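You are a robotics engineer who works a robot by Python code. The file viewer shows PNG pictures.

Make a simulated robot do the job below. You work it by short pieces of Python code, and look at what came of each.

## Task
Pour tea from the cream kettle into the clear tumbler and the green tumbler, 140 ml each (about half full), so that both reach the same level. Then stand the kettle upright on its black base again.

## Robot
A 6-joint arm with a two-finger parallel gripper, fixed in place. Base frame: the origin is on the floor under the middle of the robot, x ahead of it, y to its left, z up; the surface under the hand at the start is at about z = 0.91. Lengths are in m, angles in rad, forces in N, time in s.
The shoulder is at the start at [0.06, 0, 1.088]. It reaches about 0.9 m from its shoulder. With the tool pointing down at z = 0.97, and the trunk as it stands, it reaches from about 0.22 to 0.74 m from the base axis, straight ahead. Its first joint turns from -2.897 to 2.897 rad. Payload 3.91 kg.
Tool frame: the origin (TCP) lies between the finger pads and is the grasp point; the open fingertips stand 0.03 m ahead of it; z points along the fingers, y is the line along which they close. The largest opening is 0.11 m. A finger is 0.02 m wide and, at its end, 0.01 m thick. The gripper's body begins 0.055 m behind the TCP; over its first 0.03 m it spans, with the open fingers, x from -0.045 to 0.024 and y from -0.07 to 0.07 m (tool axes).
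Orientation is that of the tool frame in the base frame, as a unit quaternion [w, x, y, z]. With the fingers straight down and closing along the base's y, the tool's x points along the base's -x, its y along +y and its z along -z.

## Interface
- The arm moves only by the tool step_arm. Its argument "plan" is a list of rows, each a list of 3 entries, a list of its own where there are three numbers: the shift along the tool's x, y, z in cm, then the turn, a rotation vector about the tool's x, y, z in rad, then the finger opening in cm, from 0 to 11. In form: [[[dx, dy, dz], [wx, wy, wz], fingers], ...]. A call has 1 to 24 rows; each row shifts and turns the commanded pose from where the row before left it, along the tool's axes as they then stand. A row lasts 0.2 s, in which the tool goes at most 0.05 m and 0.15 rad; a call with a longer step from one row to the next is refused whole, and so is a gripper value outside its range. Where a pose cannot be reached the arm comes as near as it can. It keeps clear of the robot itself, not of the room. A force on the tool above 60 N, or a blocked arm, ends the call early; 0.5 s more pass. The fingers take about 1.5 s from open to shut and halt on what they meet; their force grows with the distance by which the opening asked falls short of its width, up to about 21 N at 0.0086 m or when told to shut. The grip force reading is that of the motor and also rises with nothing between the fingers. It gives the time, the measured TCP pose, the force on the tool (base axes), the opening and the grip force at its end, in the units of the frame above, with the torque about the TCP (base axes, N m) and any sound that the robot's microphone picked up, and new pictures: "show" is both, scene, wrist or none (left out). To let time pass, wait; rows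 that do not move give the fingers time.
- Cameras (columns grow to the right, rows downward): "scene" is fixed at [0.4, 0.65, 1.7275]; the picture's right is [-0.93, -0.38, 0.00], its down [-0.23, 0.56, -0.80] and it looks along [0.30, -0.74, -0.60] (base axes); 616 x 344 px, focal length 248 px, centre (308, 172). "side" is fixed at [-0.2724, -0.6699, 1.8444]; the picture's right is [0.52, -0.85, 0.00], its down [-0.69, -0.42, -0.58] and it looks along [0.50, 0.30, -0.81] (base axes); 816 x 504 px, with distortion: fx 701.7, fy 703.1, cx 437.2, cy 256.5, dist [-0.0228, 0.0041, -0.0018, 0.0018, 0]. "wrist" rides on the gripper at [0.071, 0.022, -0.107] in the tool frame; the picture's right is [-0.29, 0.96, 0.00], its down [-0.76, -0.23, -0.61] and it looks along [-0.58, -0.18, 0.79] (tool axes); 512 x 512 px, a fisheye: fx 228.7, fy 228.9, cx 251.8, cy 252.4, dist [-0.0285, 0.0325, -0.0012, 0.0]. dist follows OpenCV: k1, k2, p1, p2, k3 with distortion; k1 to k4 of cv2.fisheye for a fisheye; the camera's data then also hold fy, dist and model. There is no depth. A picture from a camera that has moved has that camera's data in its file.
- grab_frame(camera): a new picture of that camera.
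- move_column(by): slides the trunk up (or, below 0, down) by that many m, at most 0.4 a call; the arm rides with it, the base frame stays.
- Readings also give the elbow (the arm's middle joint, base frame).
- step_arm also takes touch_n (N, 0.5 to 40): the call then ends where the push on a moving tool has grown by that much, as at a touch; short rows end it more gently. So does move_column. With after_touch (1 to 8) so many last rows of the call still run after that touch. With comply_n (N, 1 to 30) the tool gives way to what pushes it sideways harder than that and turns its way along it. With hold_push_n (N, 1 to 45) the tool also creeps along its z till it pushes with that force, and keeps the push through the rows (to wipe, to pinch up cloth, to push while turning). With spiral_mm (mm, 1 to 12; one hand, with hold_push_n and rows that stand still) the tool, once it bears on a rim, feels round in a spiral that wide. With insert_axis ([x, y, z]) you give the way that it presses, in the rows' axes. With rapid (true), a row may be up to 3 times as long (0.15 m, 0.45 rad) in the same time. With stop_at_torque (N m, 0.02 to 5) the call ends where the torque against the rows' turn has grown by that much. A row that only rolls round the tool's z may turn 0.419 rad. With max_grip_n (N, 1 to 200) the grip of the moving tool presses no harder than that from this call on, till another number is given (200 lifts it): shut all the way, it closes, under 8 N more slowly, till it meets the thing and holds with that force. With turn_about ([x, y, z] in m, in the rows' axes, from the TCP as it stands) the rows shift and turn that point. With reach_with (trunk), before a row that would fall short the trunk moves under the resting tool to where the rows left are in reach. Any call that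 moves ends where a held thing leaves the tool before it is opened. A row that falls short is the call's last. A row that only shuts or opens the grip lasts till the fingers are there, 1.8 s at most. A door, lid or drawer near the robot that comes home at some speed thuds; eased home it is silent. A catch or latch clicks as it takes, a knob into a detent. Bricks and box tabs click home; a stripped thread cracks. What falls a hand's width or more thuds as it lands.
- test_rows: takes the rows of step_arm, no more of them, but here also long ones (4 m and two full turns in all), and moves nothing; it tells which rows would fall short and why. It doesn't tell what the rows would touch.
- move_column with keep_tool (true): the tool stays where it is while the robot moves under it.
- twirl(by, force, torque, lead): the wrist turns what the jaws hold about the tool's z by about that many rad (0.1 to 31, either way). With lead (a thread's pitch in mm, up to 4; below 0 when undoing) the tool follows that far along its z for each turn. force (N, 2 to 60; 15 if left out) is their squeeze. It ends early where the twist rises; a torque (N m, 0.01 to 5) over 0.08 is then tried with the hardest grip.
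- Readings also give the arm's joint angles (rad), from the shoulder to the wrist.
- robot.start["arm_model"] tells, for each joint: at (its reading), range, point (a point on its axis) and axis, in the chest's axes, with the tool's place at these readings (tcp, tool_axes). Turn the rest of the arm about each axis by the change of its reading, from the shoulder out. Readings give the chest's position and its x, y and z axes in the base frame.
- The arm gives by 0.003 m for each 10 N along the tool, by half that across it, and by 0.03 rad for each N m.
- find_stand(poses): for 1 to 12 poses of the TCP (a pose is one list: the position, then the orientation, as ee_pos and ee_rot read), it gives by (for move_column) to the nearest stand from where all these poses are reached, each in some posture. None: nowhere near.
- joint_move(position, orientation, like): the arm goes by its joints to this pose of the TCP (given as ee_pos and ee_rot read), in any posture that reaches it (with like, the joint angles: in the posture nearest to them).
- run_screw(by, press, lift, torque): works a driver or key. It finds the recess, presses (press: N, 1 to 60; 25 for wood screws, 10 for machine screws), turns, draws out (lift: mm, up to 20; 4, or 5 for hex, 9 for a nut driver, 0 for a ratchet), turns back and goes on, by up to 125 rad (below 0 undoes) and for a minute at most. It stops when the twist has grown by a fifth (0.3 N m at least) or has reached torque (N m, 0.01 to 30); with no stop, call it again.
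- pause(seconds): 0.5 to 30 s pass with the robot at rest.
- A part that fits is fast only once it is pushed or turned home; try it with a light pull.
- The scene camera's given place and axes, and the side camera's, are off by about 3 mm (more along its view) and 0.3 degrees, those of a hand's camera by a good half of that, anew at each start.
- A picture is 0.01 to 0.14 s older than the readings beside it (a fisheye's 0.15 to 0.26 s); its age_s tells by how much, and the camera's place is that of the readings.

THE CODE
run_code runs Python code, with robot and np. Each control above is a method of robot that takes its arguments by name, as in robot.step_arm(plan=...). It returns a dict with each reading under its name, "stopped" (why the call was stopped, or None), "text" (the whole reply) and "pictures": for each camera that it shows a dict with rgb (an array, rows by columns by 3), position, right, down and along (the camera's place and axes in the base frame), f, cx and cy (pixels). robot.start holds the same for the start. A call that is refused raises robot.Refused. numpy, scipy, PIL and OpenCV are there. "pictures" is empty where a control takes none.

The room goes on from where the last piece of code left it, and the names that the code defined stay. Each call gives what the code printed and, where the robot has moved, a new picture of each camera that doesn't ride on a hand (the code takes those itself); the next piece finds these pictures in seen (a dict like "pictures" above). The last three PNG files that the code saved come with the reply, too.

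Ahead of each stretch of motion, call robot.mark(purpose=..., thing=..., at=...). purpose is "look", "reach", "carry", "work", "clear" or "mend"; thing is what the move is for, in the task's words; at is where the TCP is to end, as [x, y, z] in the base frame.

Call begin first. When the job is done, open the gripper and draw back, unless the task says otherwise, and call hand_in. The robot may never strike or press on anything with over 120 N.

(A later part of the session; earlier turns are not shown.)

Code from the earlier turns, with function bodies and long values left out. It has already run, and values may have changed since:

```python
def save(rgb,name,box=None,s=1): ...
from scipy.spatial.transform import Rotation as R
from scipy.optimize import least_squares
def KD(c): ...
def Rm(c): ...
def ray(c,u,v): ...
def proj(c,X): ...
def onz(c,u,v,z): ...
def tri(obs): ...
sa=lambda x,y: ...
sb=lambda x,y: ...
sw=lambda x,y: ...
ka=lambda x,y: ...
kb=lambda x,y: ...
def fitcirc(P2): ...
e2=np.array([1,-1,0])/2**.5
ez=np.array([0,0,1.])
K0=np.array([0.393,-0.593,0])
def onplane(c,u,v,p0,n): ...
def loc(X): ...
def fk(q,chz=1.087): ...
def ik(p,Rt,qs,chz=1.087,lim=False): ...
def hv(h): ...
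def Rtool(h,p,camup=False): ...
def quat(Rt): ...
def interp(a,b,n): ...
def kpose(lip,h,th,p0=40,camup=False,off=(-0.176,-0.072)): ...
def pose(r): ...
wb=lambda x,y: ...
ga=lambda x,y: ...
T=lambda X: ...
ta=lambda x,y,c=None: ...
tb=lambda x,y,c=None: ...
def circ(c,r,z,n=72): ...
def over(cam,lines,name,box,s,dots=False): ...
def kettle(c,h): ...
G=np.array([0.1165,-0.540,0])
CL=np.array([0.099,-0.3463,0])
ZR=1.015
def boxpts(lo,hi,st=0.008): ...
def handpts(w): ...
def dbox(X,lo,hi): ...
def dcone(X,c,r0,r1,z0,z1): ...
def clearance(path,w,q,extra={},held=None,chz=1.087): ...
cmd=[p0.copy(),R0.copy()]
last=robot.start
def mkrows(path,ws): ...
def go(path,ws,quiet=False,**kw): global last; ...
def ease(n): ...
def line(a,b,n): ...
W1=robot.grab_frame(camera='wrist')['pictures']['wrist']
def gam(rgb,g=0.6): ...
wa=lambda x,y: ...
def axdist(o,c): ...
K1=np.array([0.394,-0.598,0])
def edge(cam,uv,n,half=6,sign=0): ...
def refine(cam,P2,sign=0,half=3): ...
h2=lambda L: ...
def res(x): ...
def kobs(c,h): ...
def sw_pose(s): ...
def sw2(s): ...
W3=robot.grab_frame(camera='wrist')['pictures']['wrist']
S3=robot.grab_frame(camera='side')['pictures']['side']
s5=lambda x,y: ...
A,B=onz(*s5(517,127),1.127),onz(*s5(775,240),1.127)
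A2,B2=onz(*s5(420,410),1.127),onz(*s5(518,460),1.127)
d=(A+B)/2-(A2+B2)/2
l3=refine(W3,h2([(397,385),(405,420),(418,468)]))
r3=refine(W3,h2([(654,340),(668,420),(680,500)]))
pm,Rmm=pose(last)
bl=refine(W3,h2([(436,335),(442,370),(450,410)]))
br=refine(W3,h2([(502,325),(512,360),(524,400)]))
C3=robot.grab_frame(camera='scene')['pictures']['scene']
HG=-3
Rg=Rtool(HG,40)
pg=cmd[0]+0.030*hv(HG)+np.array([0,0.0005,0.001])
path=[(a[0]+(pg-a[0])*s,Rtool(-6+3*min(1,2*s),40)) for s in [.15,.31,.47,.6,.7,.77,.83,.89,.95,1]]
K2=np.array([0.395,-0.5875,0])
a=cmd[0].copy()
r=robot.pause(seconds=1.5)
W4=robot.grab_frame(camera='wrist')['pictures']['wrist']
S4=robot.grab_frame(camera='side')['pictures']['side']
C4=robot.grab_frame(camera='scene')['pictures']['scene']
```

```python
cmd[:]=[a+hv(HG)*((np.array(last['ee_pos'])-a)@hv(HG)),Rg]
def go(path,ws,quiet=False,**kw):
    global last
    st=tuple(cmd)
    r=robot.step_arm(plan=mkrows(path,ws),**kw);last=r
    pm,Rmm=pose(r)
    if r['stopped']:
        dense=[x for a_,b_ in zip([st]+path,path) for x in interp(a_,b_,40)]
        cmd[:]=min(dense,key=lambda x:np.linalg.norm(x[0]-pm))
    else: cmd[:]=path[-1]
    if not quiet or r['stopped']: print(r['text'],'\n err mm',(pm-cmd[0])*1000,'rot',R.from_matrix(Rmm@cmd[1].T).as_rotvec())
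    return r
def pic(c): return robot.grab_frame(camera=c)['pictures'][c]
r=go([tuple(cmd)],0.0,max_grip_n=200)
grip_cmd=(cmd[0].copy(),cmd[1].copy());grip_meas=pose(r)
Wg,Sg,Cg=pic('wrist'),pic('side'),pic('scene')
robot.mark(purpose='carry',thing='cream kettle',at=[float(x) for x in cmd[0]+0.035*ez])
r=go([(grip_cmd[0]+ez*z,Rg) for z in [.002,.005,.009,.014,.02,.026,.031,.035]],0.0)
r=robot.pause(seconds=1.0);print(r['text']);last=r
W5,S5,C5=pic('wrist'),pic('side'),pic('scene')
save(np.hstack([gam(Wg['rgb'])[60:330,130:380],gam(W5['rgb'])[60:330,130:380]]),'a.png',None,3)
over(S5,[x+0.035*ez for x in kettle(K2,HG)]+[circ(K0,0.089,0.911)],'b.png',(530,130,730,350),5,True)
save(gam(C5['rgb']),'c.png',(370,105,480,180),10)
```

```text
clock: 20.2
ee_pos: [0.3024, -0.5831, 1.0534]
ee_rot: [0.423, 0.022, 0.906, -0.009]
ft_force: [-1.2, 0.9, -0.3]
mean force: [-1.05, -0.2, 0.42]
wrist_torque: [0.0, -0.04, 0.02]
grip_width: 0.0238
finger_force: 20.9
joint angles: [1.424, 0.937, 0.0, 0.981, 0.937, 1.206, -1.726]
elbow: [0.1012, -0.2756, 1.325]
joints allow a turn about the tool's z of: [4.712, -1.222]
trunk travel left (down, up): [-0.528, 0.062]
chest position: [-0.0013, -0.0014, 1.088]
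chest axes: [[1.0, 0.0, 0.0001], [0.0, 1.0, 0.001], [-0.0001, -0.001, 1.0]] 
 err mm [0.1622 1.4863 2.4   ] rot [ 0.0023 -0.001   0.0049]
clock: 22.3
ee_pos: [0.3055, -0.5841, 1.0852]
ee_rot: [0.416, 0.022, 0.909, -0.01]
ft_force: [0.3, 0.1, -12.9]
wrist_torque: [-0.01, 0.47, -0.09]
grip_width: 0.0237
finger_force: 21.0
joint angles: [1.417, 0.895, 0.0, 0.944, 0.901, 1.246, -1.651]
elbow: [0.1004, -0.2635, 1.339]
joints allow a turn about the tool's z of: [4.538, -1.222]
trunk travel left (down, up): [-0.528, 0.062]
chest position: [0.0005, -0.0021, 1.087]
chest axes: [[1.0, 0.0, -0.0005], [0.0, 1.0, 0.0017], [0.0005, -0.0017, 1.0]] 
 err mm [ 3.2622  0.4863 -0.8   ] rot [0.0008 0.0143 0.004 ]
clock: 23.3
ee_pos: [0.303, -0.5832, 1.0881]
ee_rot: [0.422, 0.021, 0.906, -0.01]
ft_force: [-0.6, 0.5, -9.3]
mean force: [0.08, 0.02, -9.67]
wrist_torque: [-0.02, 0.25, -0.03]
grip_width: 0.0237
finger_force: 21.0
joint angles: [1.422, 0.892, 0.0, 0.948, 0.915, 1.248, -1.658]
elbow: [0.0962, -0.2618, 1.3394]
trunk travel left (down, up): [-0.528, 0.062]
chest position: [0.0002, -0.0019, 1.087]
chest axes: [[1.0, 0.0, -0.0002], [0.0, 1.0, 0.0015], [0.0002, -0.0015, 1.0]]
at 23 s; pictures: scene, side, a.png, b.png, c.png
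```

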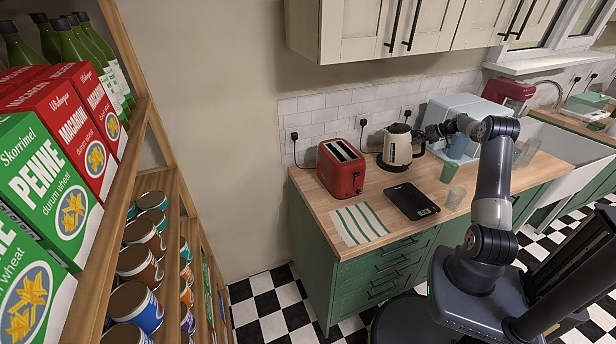

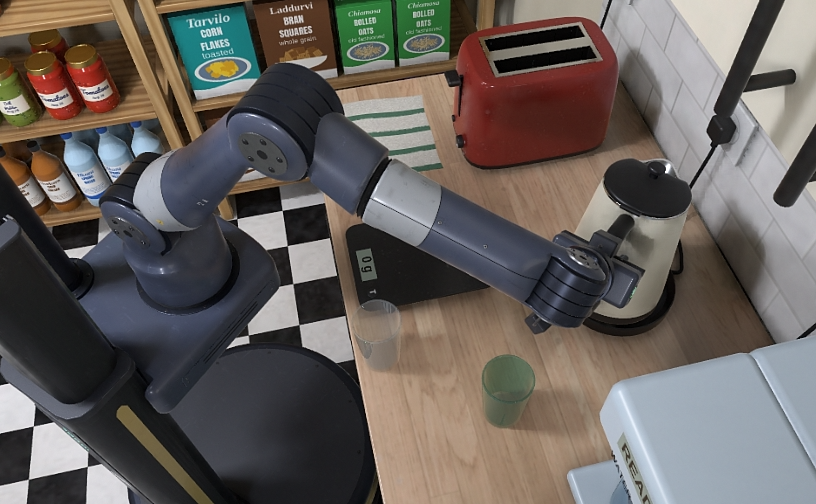

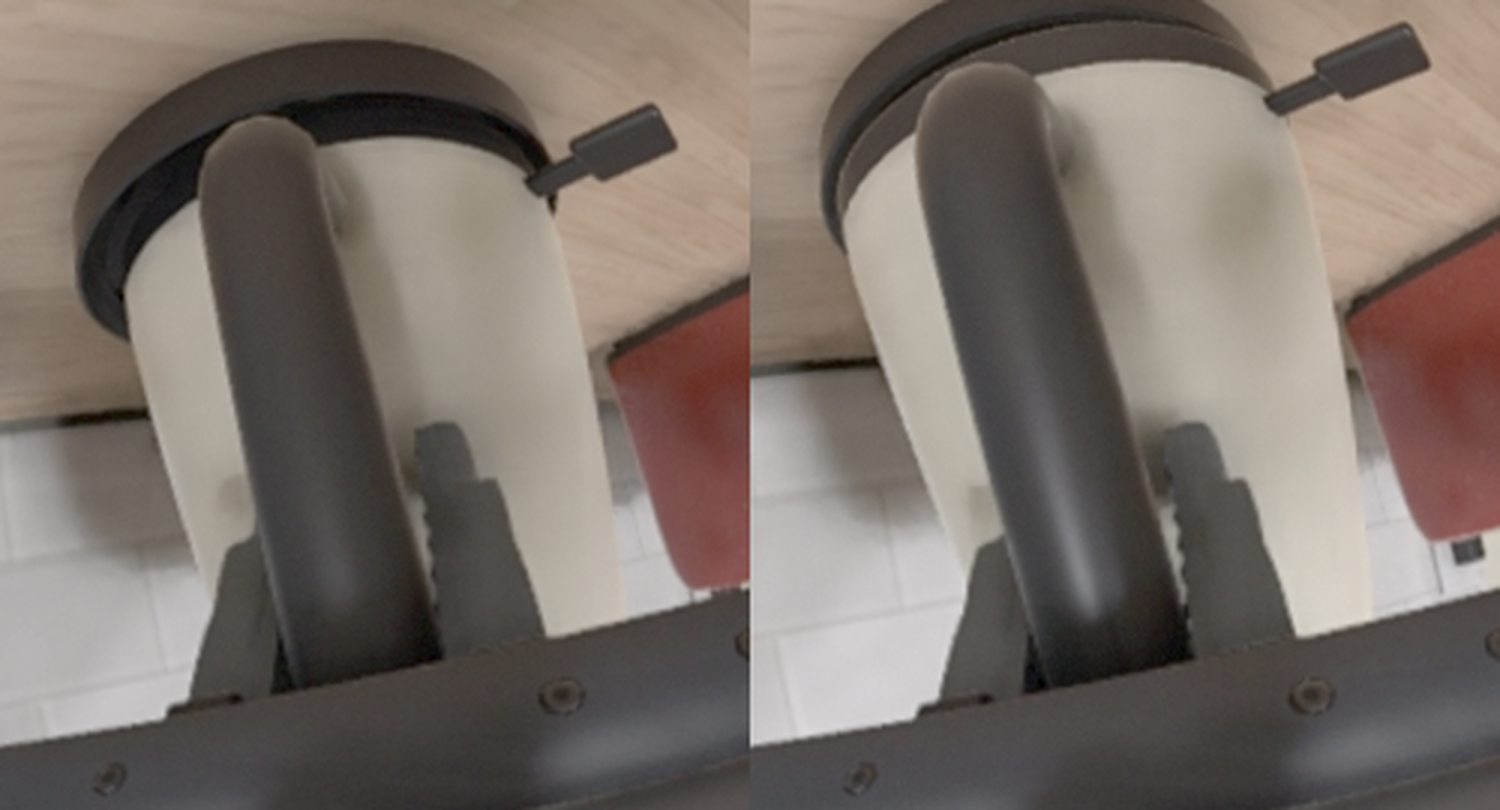

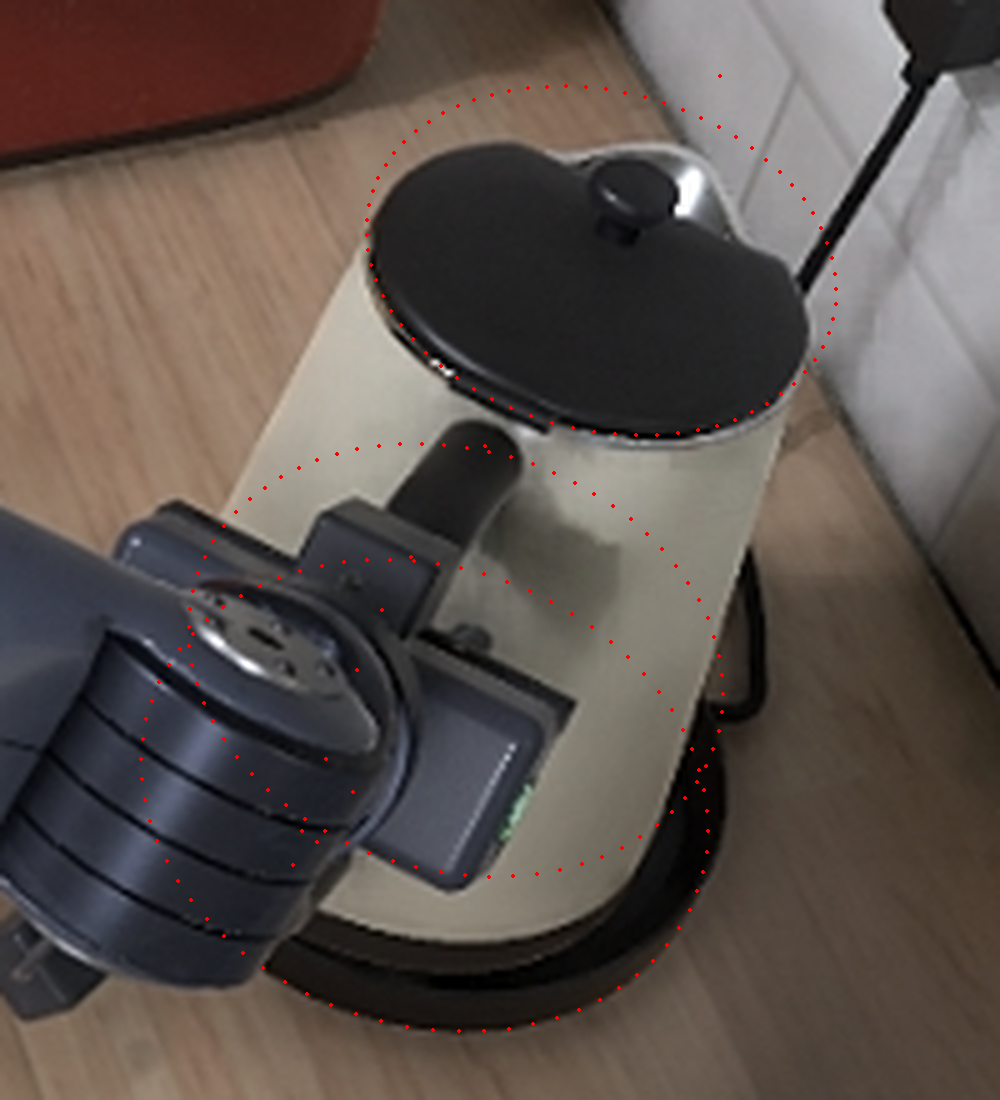

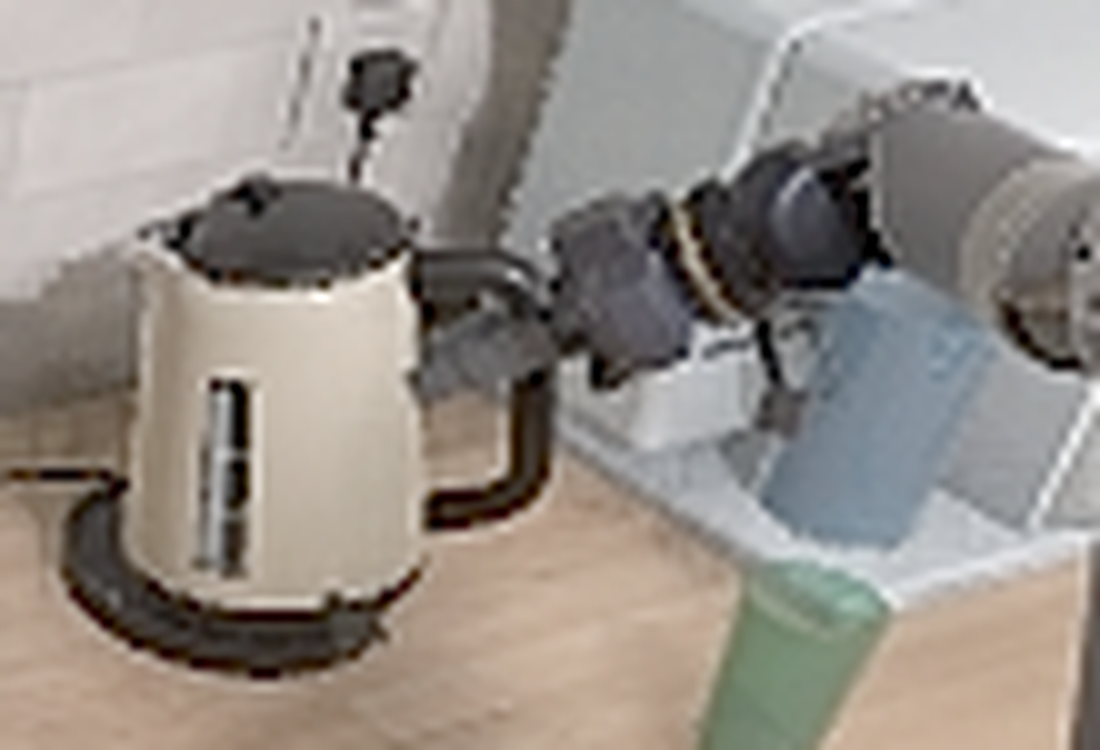

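```python
r=robot.pause(seconds=1.5);print(r['text']);last=r
W6,S6,C6=pic('wrist'),pic('side'),pic('scene')
def ft(n=20):
    F=[]
    for i in range(n):
        r=robot.grab_frame(camera='scene');F.append(r.get('ft_force',[0,0,0])+r.get('wrist_torque',[0,0,0])+[r.get('clock',0)])
    return np.array(F)
print(robot.grab_frame(camera='scene')['text']);print(ft(3))
save(np.hstack([gam(Wg['rgb'])[180:260,190:310],gam(W6['rgb'])[180:260,190:310]]),'a.png',None,7)
save(np.hstack([gam(W5['rgb'])[60:330,130:380],gam(W6['rgb'])[60:330,130:380]]),'b.png',None,3)
save(np.hstack([gam(Sg['rgb'])[245:295,595:655],gam(S6['rgb'])[228:278,598:658]]),'c.png',None,13)
```

```text
clock: 24.8
ee_pos: [0.303, -0.5831, 1.0881]
ee_rot: [0.422, 0.021, 0.906, -0.01]
ft_force: [-0.1, 0.0, -10.2]
mean force: [-0.38, -0.11, -8.92]
wrist_torque: [-0.01, 0.23, -0.05]
grip_width: 0.0237
finger_force: 21.1
joint angles: [1.422, 0.892, 0.0, 0.948, 0.915, 1.248, -1.66]
elbow: [0.0962, -0.2618, 1.3394]
trunk travel left (down, up): [-0.528, 0.062]
chest position: [0.0002, -0.0019, 1.087]
chest axes: [[1.0, 0.0, -0.0002], [0.0, 1.0, 0.0015], [0.0002, -0.0015, 1.0]]
taken
[[0 0 0 0 0 0 0]
 [0 0 0 0 0 0 0]
 [0 0 0 0 0 0 0]]
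at 25 s; pictures: scene, side, a.png, b.png, c.png
```

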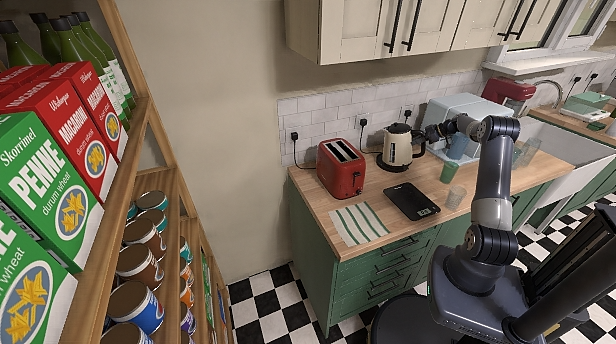

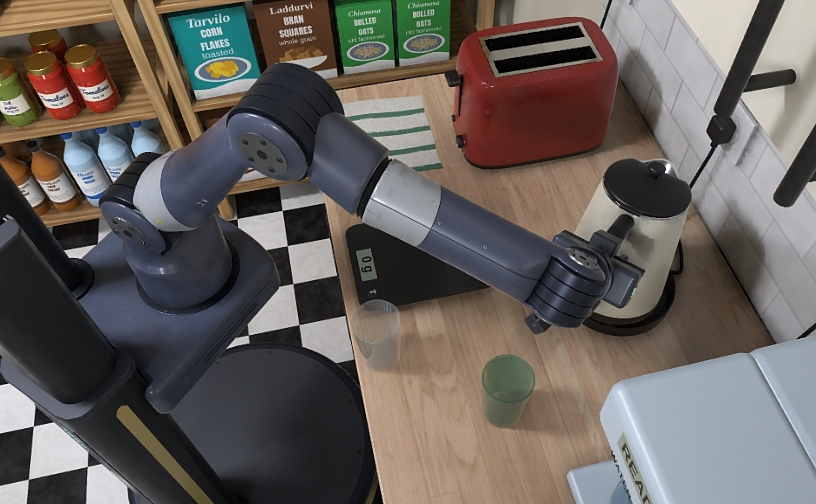

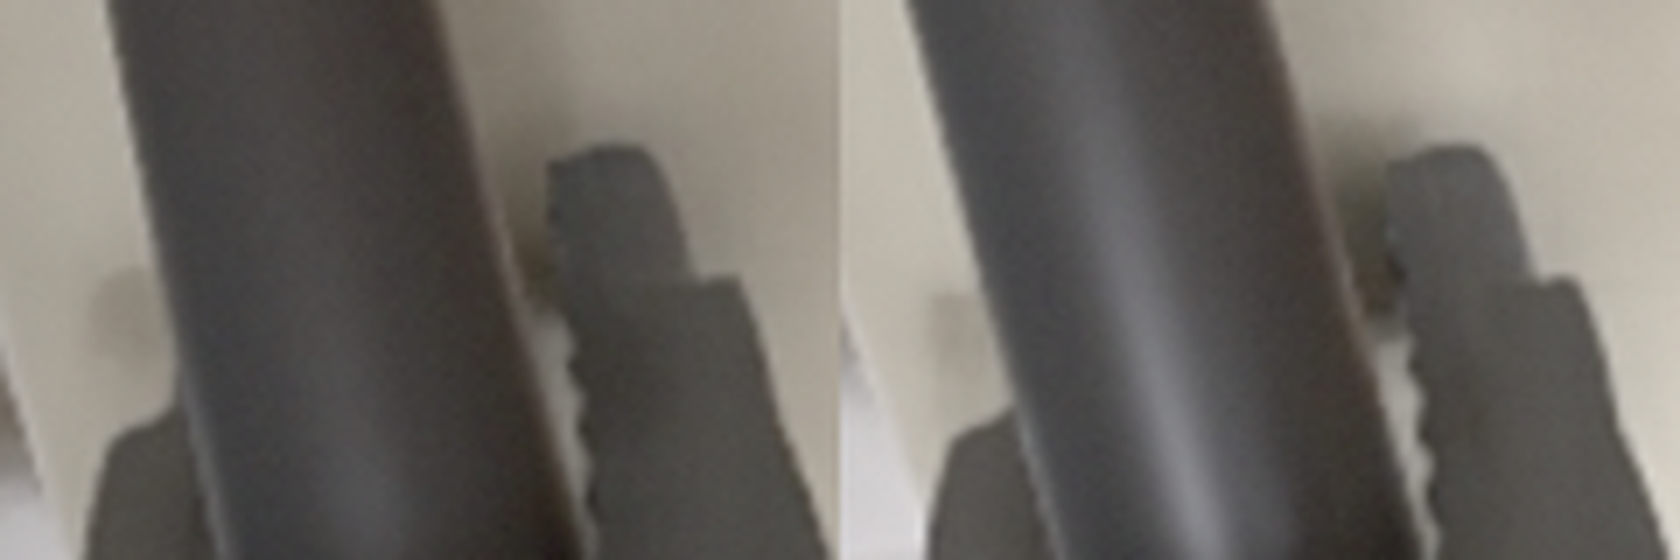

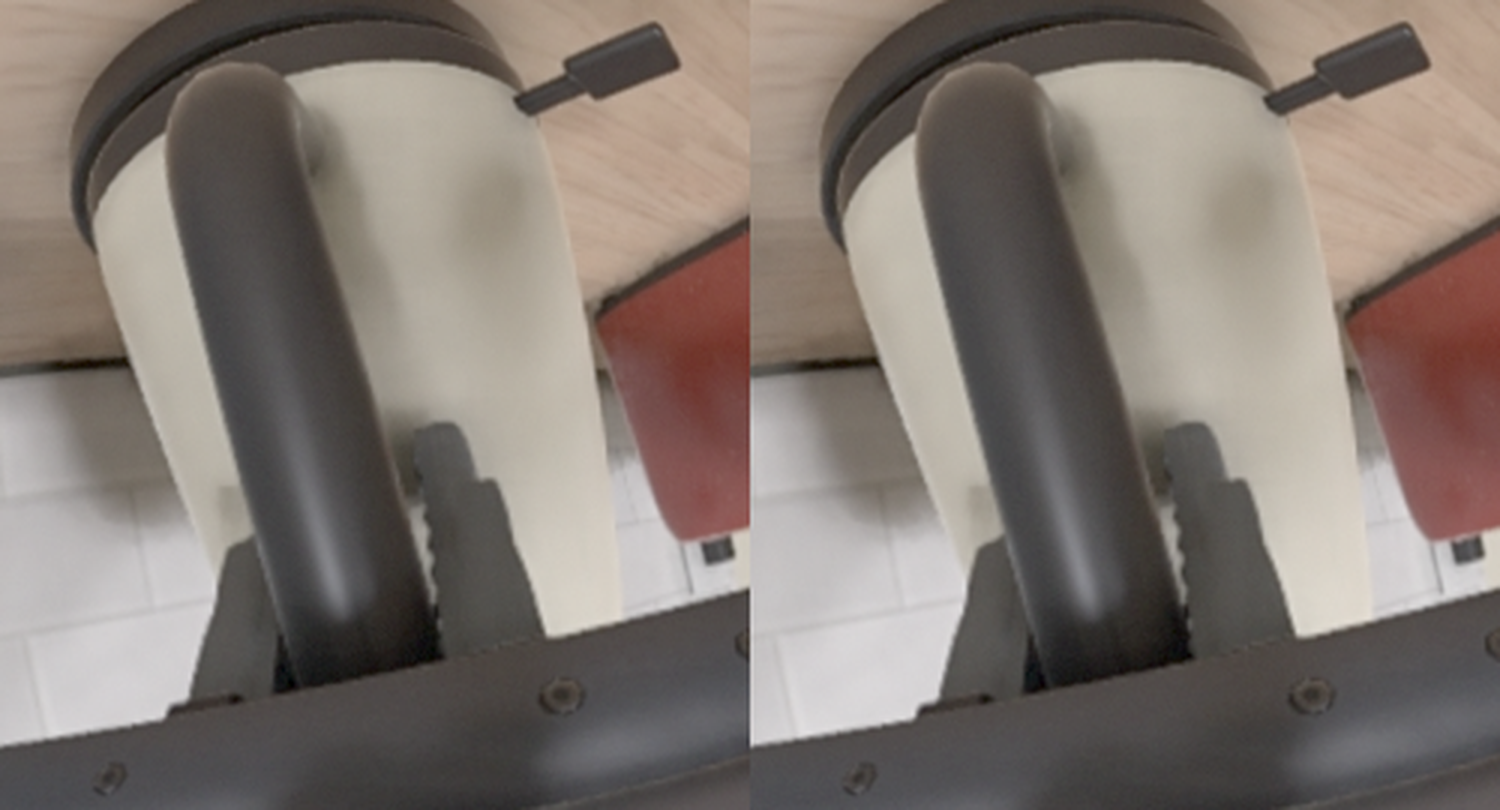

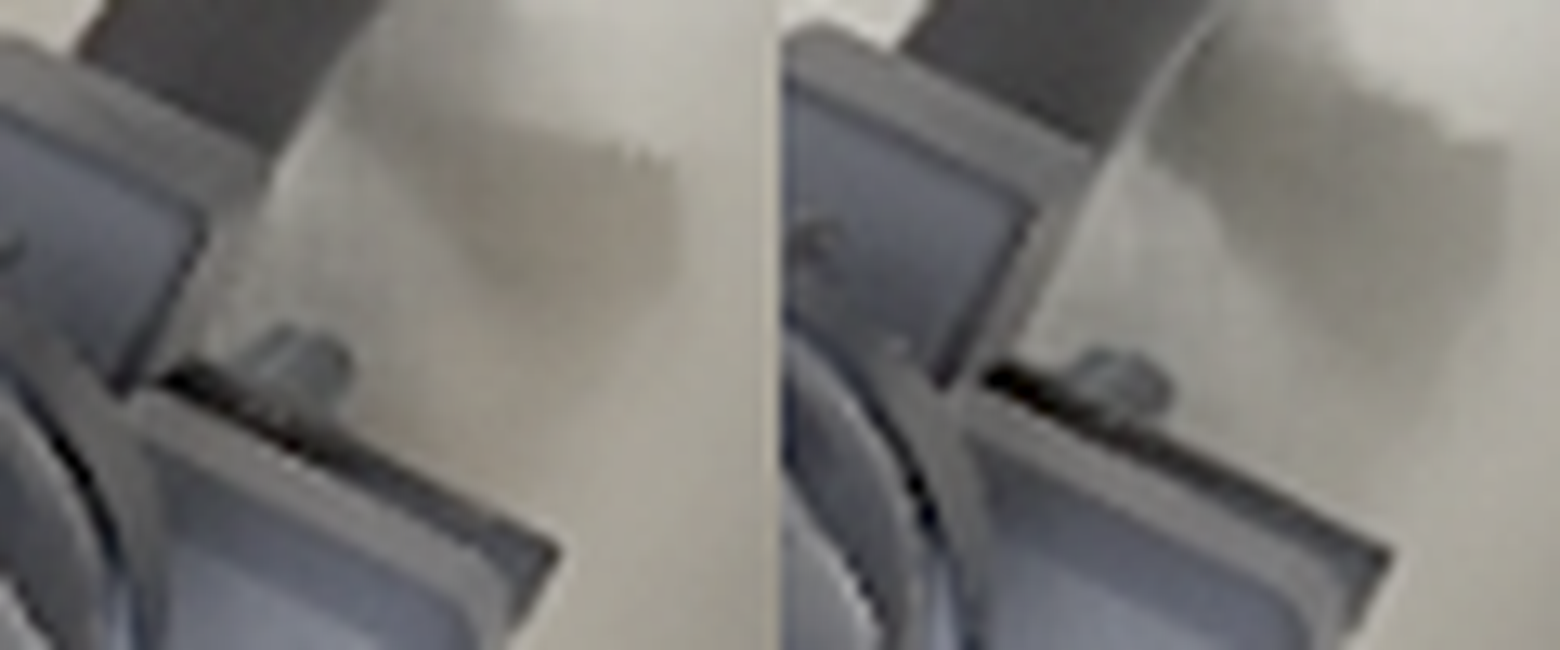

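```python
def px(cam,x0,y0,s): return lambda x,y:(cam,x0+(x+.5)/s-.5,y0+(y+.5)/s-.5)
wg=px(Wg,130,60,3);w6=px(W6,130,60,3);sg=px(Sg,530,140,5);s6=px(S6,530,130,5);cg=px(Cg,370,110,10);c6=px(C6,370,105,10)
# upright model from several wrist views (kettle unmoved between W3 and Wg)
cbg=refine(Wg,[wg(*p)[1:] for p in [(135,255),(155,228),(185,203)]])+refine(Wg,[wg(*p)[1:] for p in [(335,141),(380,136),(430,138),(480,151),(510,168)]])
lg=refine(Wg,[wg(*p)[1:] for p in [(136,360),(146,400),(160,450)]]);rg=refine(Wg,[wg(*p)[1:] for p in [(562,240),(575,300),(586,355)]])
print([axdist((Wg,*p),K2) for p in lg],[axdist((Wg,*p),K2) for p in rg])
for z in (.94,.945,.95,.955):
    print(z,fitcirc([onz(Wg,*p,z) for p in cbg])[:2],fitcirc([onz(*sg(*p),z) for p in [(470,888),(540,878),(600,855),(650,815),(680,765)]])[:2])
print('switch',tri([wg(655,103),(W3,*h2([(700,220)])[0]),(S3,530+28/5,140+598/5)]))
F=[(onz(*sg(617,192),1.15),s6(635,187)),(onz(*sg(420,410),1.127),s6(452,380)),(onz(*sg(518,460),1.127),s6(550,428)),(onz(*sg(690,117),1.122),s6(690,155)),
   (onz(*wg(655,103),.968),w6(659,22)),(onz(*wg(678,146),.968),w6(682,63)),(onz(*wg(527,184),.96),w6(515,100)),(onz(*wg(260,116),.972),w6(228,63)),
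   (onplane(*cg(185,525),K2+.075*hv(87),hv(87)),c6(222,573)),(onplane(*cg(222,342),K2+.065*hv(87),hv(87)),c6(228,382))]
X0=np.array([f[0] for f in F]);piv=grip_meas[0]
def res(x):
    X=R.from_rotvec(x[:3]).apply(X0-piv)+piv+x[3:]
    return np.concatenate([proj(f[1][0],Xi)[0]-f[1][1:] for f,Xi in zip(F,X)])
s=least_squares(res,np.zeros(6));print(np.degrees(s.x[:3]),s.x[3:],s.fun.round(1))
pm,Rmm=pose(last)
def mv(X): return R.from_rotvec(s.x[:3]).apply(X-piv)+piv+s.x[3:]
for nm,X in [('bar at pad',K2-.122*hv(HG)+1.075*ez),('wall at tip',K2-.067*hv(HG)+1.045*ez),('front foot',K2+.077*hv(HG)+.93*ez)]:
    print(nm,'world move',mv(X)-X,'rel. hand',mv(X)-X-(pm-piv))
```

```text
[(0.0779, 0.967), (0.0764, 0.982), (0.0744, 0.999)] [(0.0748, 0.961), (0.0724, 0.983), (0.0702, 1.002)]
0.94 (array([ 0.4046, -0.5912]), np.float64(0.08108834301974431)) (array([ 0.3977, -0.5865]), np.float64(0.08069201537361265))
0.945 (array([ 0.3955, -0.5898]), np.float64(0.07787819484002043)) (array([ 0.394, -0.587]), np.float64(0.08024590737175716))
0.95 (array([ 0.3864, -0.5884]), np.float64(0.07466804666030101)) (array([ 0.3903, -0.5875]), np.float64(0.079799799369917))
0.955 (array([ 0.3773, -0.587 ]), np.float64(0.07145789848057578)) (array([ 0.3866, -0.5879]), np.float64(0.07935369136807881))
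switch (array([ 0.3657, -0.4663,  0.9245]), [array([0.8, 0.8]), array([-0.3, -0.9]), array([0.3, 0.1])])
[ 0.2715 11.0171  1.1572] [-0.0006  0.0007  0.0271] [-0.1 -0.  -0.1 -0.6  0.4 -0.7 -1.6  0.4 -0.   1.1 -0.6  1.1  0.1  0.3 -0.8 -1.6  0.3  0.1 -0.7  0.4]
bar at pad world move [0.004  0.     0.0323] rel. hand [ 0.0034  0.     -0.0024]
wall at tip world move [-0.0027  0.0012  0.0223] rel. hand [-0.0033  0.0012 -0.0124]
front foot world move [-0.0272  0.0045 -0.0031] rel. hand [-0.0278  0.0045 -0.0378]
at 25 s; pictures: none, as the robot has not moved
```

```python
tgt=grip_cmd[0]+np.array([-0.0035,-0.005,0.003])
robot.mark(purpose='mend',thing='cream kettle (pivoted in the grip; set it back on its base)',at=[float(x) for x in tgt])
r=go(line(cmd,(tgt,Rg),9),0.0)
W7,S7,C7=pic('wrist'),pic('side'),pic('scene')
save(np.hstack([gam(Wg['rgb'])[60:330,130:380],gam(W7['rgb'])[60:330,130:380]]),'a.png',None,3)
over(dict(S7,rgb=gam(S7['rgb'])),kettle(K0,HG)+[circ(K0,0.089,0.911)],'b.png',(530,130,730,350),5,True)
save(gam(C7['rgb']),'c.png',(370,105,480,180),10)
```

```text
clock: 27.0
ee_pos: [0.2969, -0.5884, 1.0559]
ee_rot: [0.428, 0.021, 0.903, -0.01]
ft_force: [-2.3, -0.3, -4.4]
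wrist_torque: [-0.04, -0.14, 0.05]
grip_width: 0.0237
finger_force: 21.1
joint angles: [1.436, 0.946, 0.0, 0.96, 0.944, 1.222, -1.728]
elbow: [0.0953, -0.2745, 1.3213]
joints allow a turn about the tool's z of: [4.712, -1.222]
trunk travel left (down, up): [-0.528, 0.062]
chest position: [-0.0014, -0.0019, 1.0884]
chest axes: [[1.0, 0.0, 0.0001], [0.0, 1.0, 0.0013], [-0.0001, -0.0013, 1.0]] 
 err mm [-1.8378  1.1863  1.9   ] rot [-0.0007 -0.0125  0.0058]
at 27 s; pictures: scene, side, a.png, b.png, c.png
```

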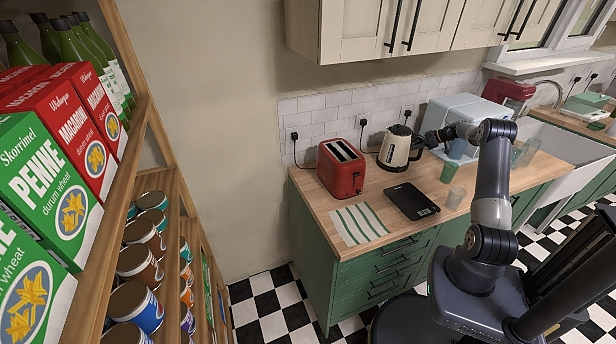

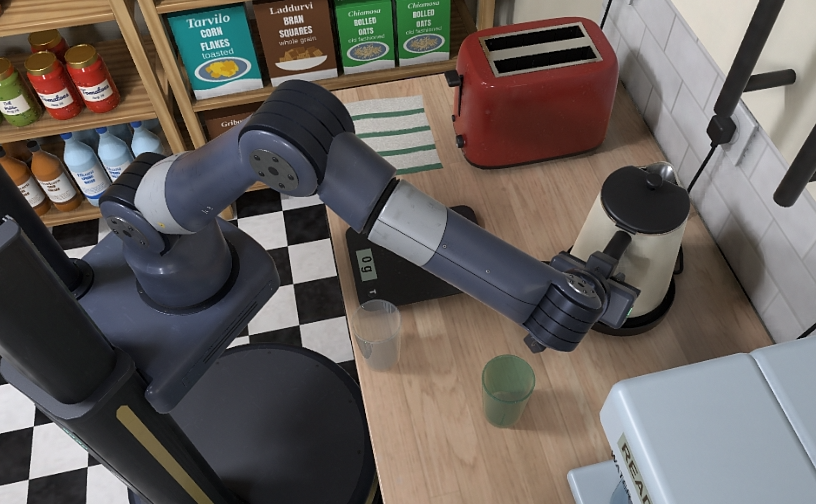

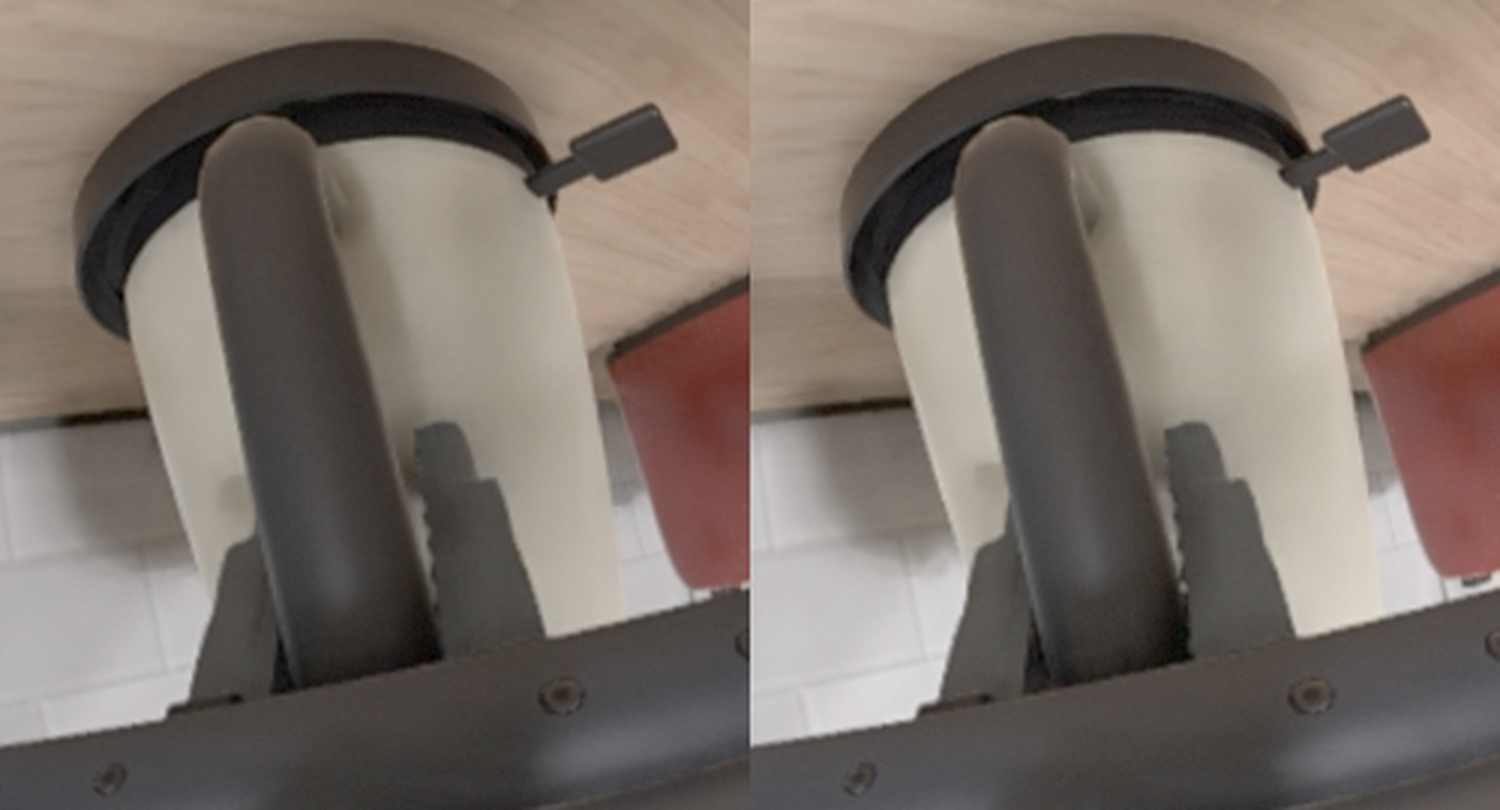

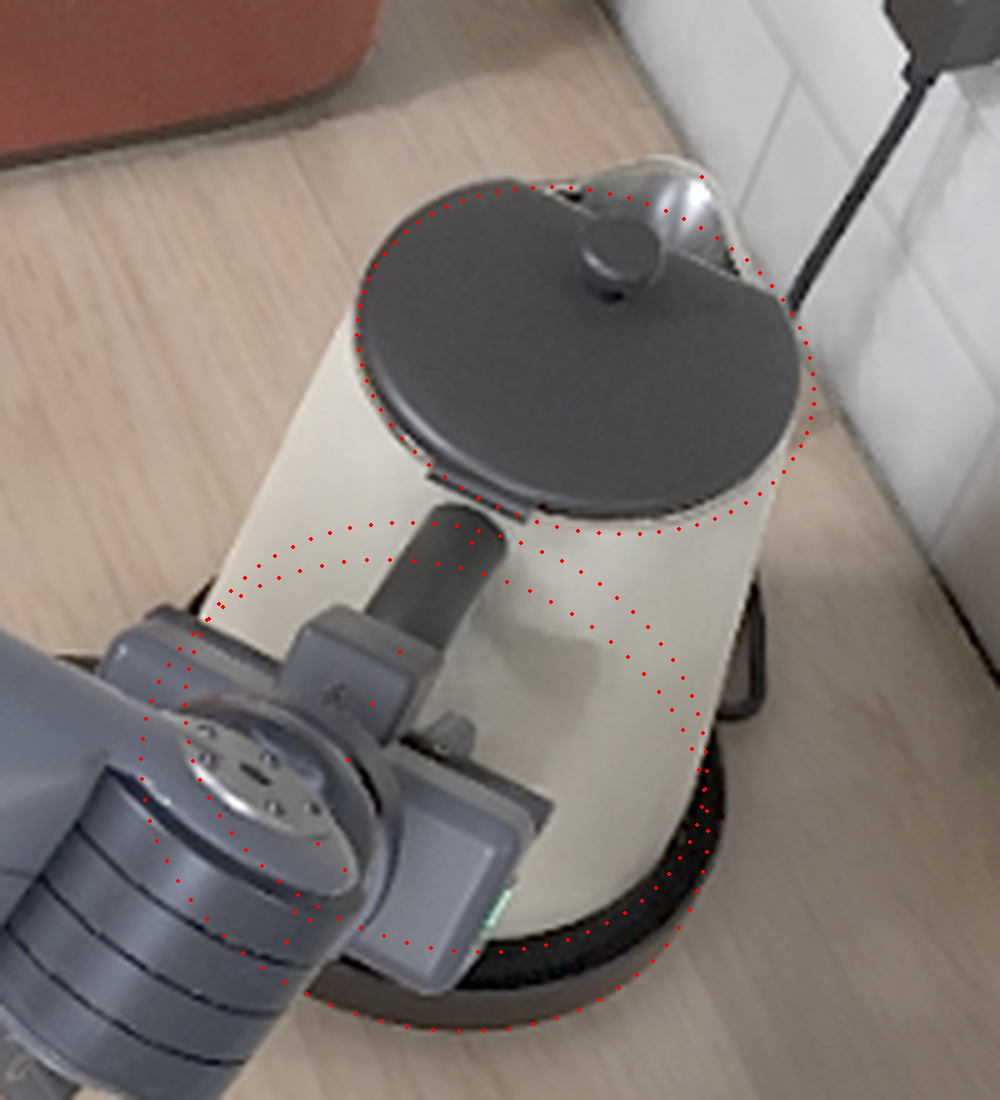

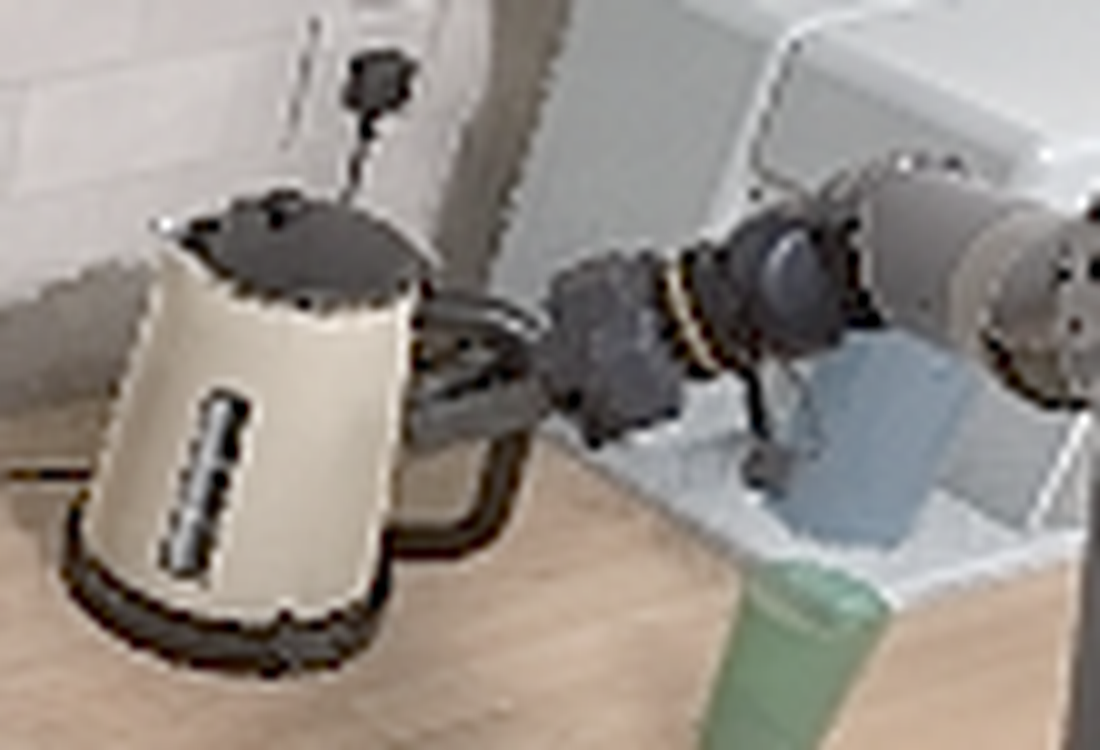

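```python
inner=[(375,570),(340,580),(300,592),(260,605),(235,620),(222,645),(226,675),(245,730),(275,820),(305,910),(330,990),(350,1040),(372,1080),(400,1103),(440,1112)]
inn=np.array([loc(onplane(W1,*p,K0,e2)) for p in refine(W1,[wa(*p)[1:] for p in inner],half=2)]);print(inn[:,[0,2]]+[0.004,0])
print(loc(onplane(*wa(610,1070),K0,e2))+[.004,0,0])
def Rk(h,th): # kettle axes: spout, left, up
    return R.from_euler('ZY',[h,th],degrees=True).as_matrix()
RKT0=np.array([[1,0,0],[0,0,-1],[0,1,0.]])  # tool axes in kettle axes
RKT=R.from_euler('Y',-5,degrees=True).as_matrix()@RKT0
TK=np.array([-0.091,-0.010,1.037]);LIP=np.array([0.078,0,1.122])
def tool_from(ptK,ptW,h,th):
    Rr=Rk(h,th);return (ptW+Rr@(TK-ptK),Rr@RKT)
K3=np.array([0.3945,-0.5905,0])
gp=tool_from(np.zeros(3),K3,HG,0)
qg,e,l=ik(*gp,[1.0,0.8,0,1.7,0.8,-1.2,1.0]);print(gp[0],qg,e,l)
prep=(gp[0]-0.075*gp[1][:,2],gp[1])
qp=clearance(line(gp,prep,8),0.06,qg,kobs(K3,HG))
clearance([gp],0.085,qg,kobs(K3,HG))
KP=np.concatenate([circ([0,0],r_,z,36) for r_,z in zip(np.linspace(.081,.06,14),np.linspace(.925,1.122,14))]+[circ([0,0],r_,1.132,24) for r_ in (.015,.03,.045)]+[np.array([[.0126,0,1.152],LIP,[.07,0,1.09]]),np.array([[-.0625,.108,.965],[-.073,.102,.96],[-.052,.114,.96]])])
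held=(KP-TK)@RKT
for nm,T_,hs in [('green',G,(-20,-30,-40)),('clear',CL,(20,10,0,-10,-75,-90))]:
    for h in hs:
        q=qg
        for th,dz in ((45,.09),(65,.035),(85,.018)):
            ps=tool_from(LIP,T_+(ZR+dz)*ez-0.012*hv(h),h,th)
            for x in interp((fk(q)[0],fk(q)[1]),ps,8): q=ik(*x,q)[0]
            print(nm,h,th,'wrist',fk(q)[2][5],end=' ');clearance([ps],0.085,q,held=held)
```

```text
[[-0.0772  0.982 ]
 [-0.0854  0.9841]
 [-0.0945  0.9869]
 [-0.1033  0.9891]
 [-0.1094  0.9919]
 [-0.1136  0.9979]
 [-0.1143  1.0054]
 [-0.1137  1.0182]
 [-0.1121  1.0376]
 [-0.1105  1.0556]
 [-0.1088  1.0708]
 [-0.1079  1.0802]
 [-0.1058  1.0877]
 [-0.1021  1.0925]
 [-0.0956  1.0956]]
[-0.0607 -0.      1.0941]
[ 0.3031 -0.5957  1.037 ] [ 0.9956  0.9636  0.      1.5115  0.7451 -1.0466  1.2257] 8.987739207517001e-16 True
ik ok True max dq 0.04 q [ 0.89  0.88  0.    1.72  0.81 -1.18  1.28] {('f', 'body'): 0.003, ('f', 'handle'): 0.005, ('f', 'switch'): 0.022, ('palm', 'scale'): 0.039, ('palm', 'body'): 0.004, ('palm', 'handle'): 0.039, ('palm', 'switch'): 0.002, ('cam', 'body'): 0.022}
ik ok True max dq 0 q [ 1.    0.96  0.    1.51  0.75 -1.05  1.23] {('f', 'body'): 0.001, ('f', 'handle'): -0.0, ('f', 'switch'): 0.039, ('palm', 'body'): 0.001, ('palm', 'handle'): 0.034, ('palm', 'switch'): 0.002, ('cam', 'body'): 0.017}
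green -20 45 wrist [ 0.0031 -0.2912  1.1643] ik ok True max dq 0.0 q [ 1.76  0.36  0.    2.07  0.2  -0.87  0.74] {}
green -20 65 wrist [ 0.0324 -0.3019  1.1672] ik ok True max dq 0.0 q [ 1.66  0.37  0.    2.05  0.34 -0.87  0.3 ] {('kettle', 'green'): 0.03}
green -20 85 wrist [ 0.0785 -0.3187  1.1939] ik ok True max dq 0.0 q [ 1.51  0.33  0.    1.97  0.57 -0.82 -0.24] {('kettle', 'green'): 0.018}
green -30 45 wrist [ 0.0481 -0.2753  1.1643] ik ok True max dq 0.0 q [ 1.62  0.32  0.    2.13  0.59 -0.97  0.51] {}
green -30 65 wrist [ 0.075  -0.2909  1.1672] ik ok True max dq 0.0 q [ 1.52  0.34  0.    2.08  0.71 -0.99  0.08] {('kettle', 'green'): 0.03}
green -30 85 wrist [ 0.1175 -0.3154  1.1939] ik ok True max dq 0.0 q [ 1.39  0.33  0.    1.97  0.9  -0.97 -0.45] {('kettle', 'green'): 0.018}
green -40 45 wrist [ 0.0951 -0.2675  1.1643] ik ok True max dq 0.0 q [ 1.44  0.3   0.    2.15  0.95 -1.13  0.33] {('kettle', 'clear'): 0.035}
green -40 65 wrist [ 0.1189 -0.2875  1.1672] ik ok True max dq 0.0 q [ 1.37  0.35  0.    2.08  1.03 -1.15 -0.08] {('kettle', 'green'): 0.03}
green -40 85 wrist [ 0.1565 -0.319   1.1939] ik ok True max dq 0.0 q [ 1.28  0.36  0.    1.93  1.16 -1.15 -0.59] {('kettle', 'green'): 0.018}
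clear 20 45 wrist [-0.1478 -0.2286  1.1643] ik ok True max dq 0.0 q [ 2.31  0.39  0.    2.03 -1.2  -1.26  1.54] {}
clear 20 65 wrist [-0.1186 -0.218   1.1672] ik ok True max dq 0.0 q [ 2.26  0.32  0.    2.11 -1.15 -1.23  1.16] {('kettle', 'clear'): 0.03}
clear 20 85 wrist [-0.0725 -0.2012  1.1939] ik ok True max dq 0.0 q [ 2.15  0.15  0.    2.2  -1.09 -1.13  0.86] {('kettle', 'clear'): 0.018}
clear 10 45 wrist [-0.1236 -0.1875  1.1643] ik ok True max dq 0.0 q [ 2.35  0.29  0.    2.17 -1.06 -1.2   1.45] {}
clear 10 65 wrist [-0.093  -0.1821  1.1672] ik ok True max dq 0.0 q [ 2.27  0.23  0.    2.24 -0.99 -1.16  1.07] {('kettle', 'clear'): 0.03}
clear 10 85 wrist [-0.0447 -0.1736  1.1939] ik ok True max dq 0.0 q [ 2.11  0.04  0.    2.31 -0.89 -1.01  0.76] {('kettle', 'clear'): 0.018}
clear 0 45 wrist [-0.0927 -0.1513  1.1643] ik ok True max dq 0.0 q [ 2.36  0.18  0.    2.31 -0.9  -1.13  1.37] {}
clear 0 65 wrist [-0.0615 -0.1513  1.1672] ik ok True max dq 0.0 q [ 2.25  0.12  0.    2.37 -0.79 -1.08  0.97] {('kettle', 'clear'): 0.03}
clear 0 85 wrist [-0.0125 -0.1513  1.1939] ik ok True max dq 0.0 q [ 2.02 -0.06  0.    2.4  -0.61 -0.86  0.6 ] {('kettle', 'clear'): 0.018}
clear -10 45 wrist [-0.0559 -0.121   1.1643] ik ok True max dq 0.0 q [ 2.34  0.06  0.    2.44 -0.7  -1.05  1.26] {}
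clear -10 65 wrist [-0.0252 -0.1264  1.1672] ik ok True max dq 0.0 q [ 2.17  0.    0.    2.48 -0.52 -0.98  0.83] {('kettle', 'clear'): 0.03}
clear -10 85 wrist [ 0.0231 -0.1349  1.1939] ik ok True max dq 0.0 q [ 1.84 -0.16  0.    2.47 -0.14 -0.74  0.28] {('kettle', 'clear'): 0.018}
clear -75 45 wrist [ 0.2378 -0.1107  1.1643] ik ok True max dq 0.0 q [ 0.56  0.17  0.    2.33  2.21 -1.99  0.37] {}
clear -75 65 wrist [ 0.2458 -0.1408  1.1672] ik ok True max dq 0.0 q [ 0.65  0.21  0.    2.26  2.12 -1.96 -0.04] {('kettle', 'clear'): 0.03}
clear -75 85 wrist [ 0.2585 -0.1882  1.1939] ik ok True max dq 0.0 q [ 0.76  0.23  0.    2.11  1.97 -1.96 -0.55] {('kettle', 'clear'): 0.018}
clear -90 45 wrist [ 0.294  -0.1547  1.1643] ik ok False max dq 0.0 q [ 0.58  0.33  0.    2.12  2.43 -2.13  0.44] {}
clear -90 65 wrist [ 0.294  -0.1858  1.1672] ik ok False max dq 0.0 q [ 0.67  0.36  0.    2.06  2.33 -2.12  0.02] {('kettle', 'clear'): 0.03}
clear -90 85 wrist [ 0.294  -0.2349  1.1939] ik ok False max dq 0.0 q [ 0.79  0.36  0.    1.94  2.15 -2.13 -0.5 ] {('kettle', 'clear'): 0.018}
at 27 s; pictures: none, as the robot has not moved
```

```python
TK=np.array([-0.091,-0.008,1.039])
gp=tool_from(np.zeros(3),K3,HG,0)
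prep=(gp[0]-0.075*gp[1][:,2],gp[1])
qp=ik(*prep,qp)[0]
def bez(P_,s):
    P_=np.array(P_,float)
    while len(P_)>1:P_=P_[:-1]*(1-s)+P_[1:]*s
    return P_[0]
a=cmd[0].copy()
back=[(bez([a,a+[-0.04,0.003,0.01],[0.232,-0.56,1.08],[0.245,-0.50,1.10]],s),Rtool(bez([-3,-8,-45,-58],s),40)) for s in ease(13)]
ws=np.minimum(0.06,np.linspace(0.034,0.09,13))
q=last['joint angles']
for x,w in zip(back,ws): q=clearance([x],w,q,kobs(K3,HG))
qb=q
def jclear(qa,qb,w,extra):
    for s in np.linspace(0,1,11):
        q=qa+(qb-qa)*s;p_,R_,_=fk(q);print(p_,end=' ');clearance([(p_,R_)],w,q,extra)
jclear(qb,qp,0.06,kobs(K3,HG))
```

```text
ik ok True max dq 0.01 q [ 1.44  0.94  0.    0.96  0.93  1.21 -1.71] {('f', 'body'): 0.003, ('f', 'handle'): 0.002, ('palm', 'handle'): 0.006, ('cam', 'green'): 0.035}
ik ok True max dq 0.03 q [ 1.45  0.92  0.    0.99  0.94  1.19 -1.71] {('f', 'body'): 0.009, ('f', 'handle'): 0.006, ('palm', 'handle'): 0.012, ('cam', 'green'): 0.036}
ik ok True max dq 0.05 q [ 1.46  0.89  0.    1.04  0.95  1.15 -1.71] {('f', 'body'): 0.017, ('f', 'handle'): 0.01, ('palm', 'handle'): 0.019, ('cam', 'green'): 0.038}
ik ok True max dq 0.07 q [ 1.47  0.85  0.    1.11  0.96  1.09 -1.69] {('f', 'body'): 0.025, ('f', 'handle'): 0.012, ('palm', 'handle'): 0.028}
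ik ok True max dq 0.09 q [ 1.47  0.8   0.    1.2   0.99  1.   -1.67] {('f', 'body'): 0.032, ('f', 'handle'): 0.012, ('palm', 'handle'): 0.038}
ik ok True max dq 0.11 q [ 1.47  0.73  0.    1.3   1.02  0.9  -1.64] {('f', 'body'): 0.039, ('f', 'handle'): 0.012}
ik ok True max dq 0.12 q [ 1.46  0.67  0.    1.4   1.05  0.78 -1.59] {('f', 'handle'): 0.012}
ik ok True max dq 0.12 q [ 1.44  0.6   0.    1.49  1.08  0.65 -1.53] {('f', 'handle'): 0.014}
ik ok True max dq 0.12 q [ 1.41  0.54  0.    1.57  1.09  0.53 -1.46] {('f', 'handle'): 0.02}
ik ok True max dq 0.1 q [ 1.38  0.49  0.    1.63  1.08  0.43 -1.38] {('f', 'handle'): 0.028}
ik ok True max dq 0.1 q [ 1.34  0.44  0.    1.68  1.04  0.36 -1.28] {('f', 'handle'): 0.036}
ik ok True max dq 0.09 q [ 1.32  0.41  0.    1.72  0.99  0.3  -1.19] {}
ik ok True max dq 0.07 q [ 1.3   0.39  0.    1.74  0.95  0.27 -1.12] {}
[ 0.245 -0.5    1.1  ] ik ok True max dq 0 q [ 1.3   0.39  0.    1.74  0.95  0.27 -1.12] {}
[ 0.2474 -0.5131  1.085 ] ik ok True max dq 0.0 q [ 1.26  0.44  0.    1.74  0.94  0.13 -0.88] {}
[ 0.2501 -0.524   1.0719] ik ok True max dq 0 q [ 1.22  0.49  0.    1.73  0.92 -0.02 -0.64] {('f', 'handle'): 0.027}
[ 0.2535 -0.5325  1.061 ] ik ok True max dq 0 q [ 1.18  0.54  0.    1.73  0.91 -0.16 -0.4 ] {('f', 'body'): 0.033, ('f', 'handle'): 0.014}
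[ 0.2577 -0.5387  1.0522] ik ok True max dq 0 q [ 1.13  0.59  0.    1.73  0.89 -0.31 -0.16] {('f', 'body'): 0.027, ('f', 'handle'): 0.004}
[ 0.263  -0.5424  1.0456] ik ok True max dq 0 q [ 1.09  0.63  0.    1.73  0.88 -0.46  0.08] {('f', 'body'): 0.024, ('f', 'handle'): -0.001}
[ 0.2694 -0.5434  1.041 ] ik ok True max dq 0 q [ 1.05  0.68  0.    1.73  0.87 -0.6   0.32] {('f', 'body'): 0.023, ('f', 'handle'): -0.002}
[ 0.277  -0.5418  1.0383] ik ok True max dq 0 q [ 1.01  0.73  0.    1.73  0.85 -0.75  0.56] {('f', 'body'): 0.023, ('f', 'handle'): -0.0}
[ 0.2859 -0.5372  1.0372] ik ok True max dq 0 q [ 0.97  0.78  0.    1.73  0.84 -0.89  0.8 ] {('f', 'body'): 0.023, ('f', 'handle'): 0.005}
[ 0.296  -0.5296  1.0376] ik ok True max dq 0 q [ 0.93  0.83  0.    1.73  0.83 -1.04  1.04] {('f', 'body'): 0.024, ('f', 'handle'): 0.015, ('f', 'switch'): 0.037, ('palm', 'switch'): 0.023}
[ 0.3071 -0.5188  1.039 ] ik ok True max dq 0 q [ 0.88  0.88  0.    1.73  0.81 -1.18  1.28] {('f', 'body'): 0.012, ('f', 'handle'): 0.029, ('f', 'switch'): 0.024, ('palm', 'switch'): 0.016}
at 27 s; pictures: none, as the robot has not moved
```

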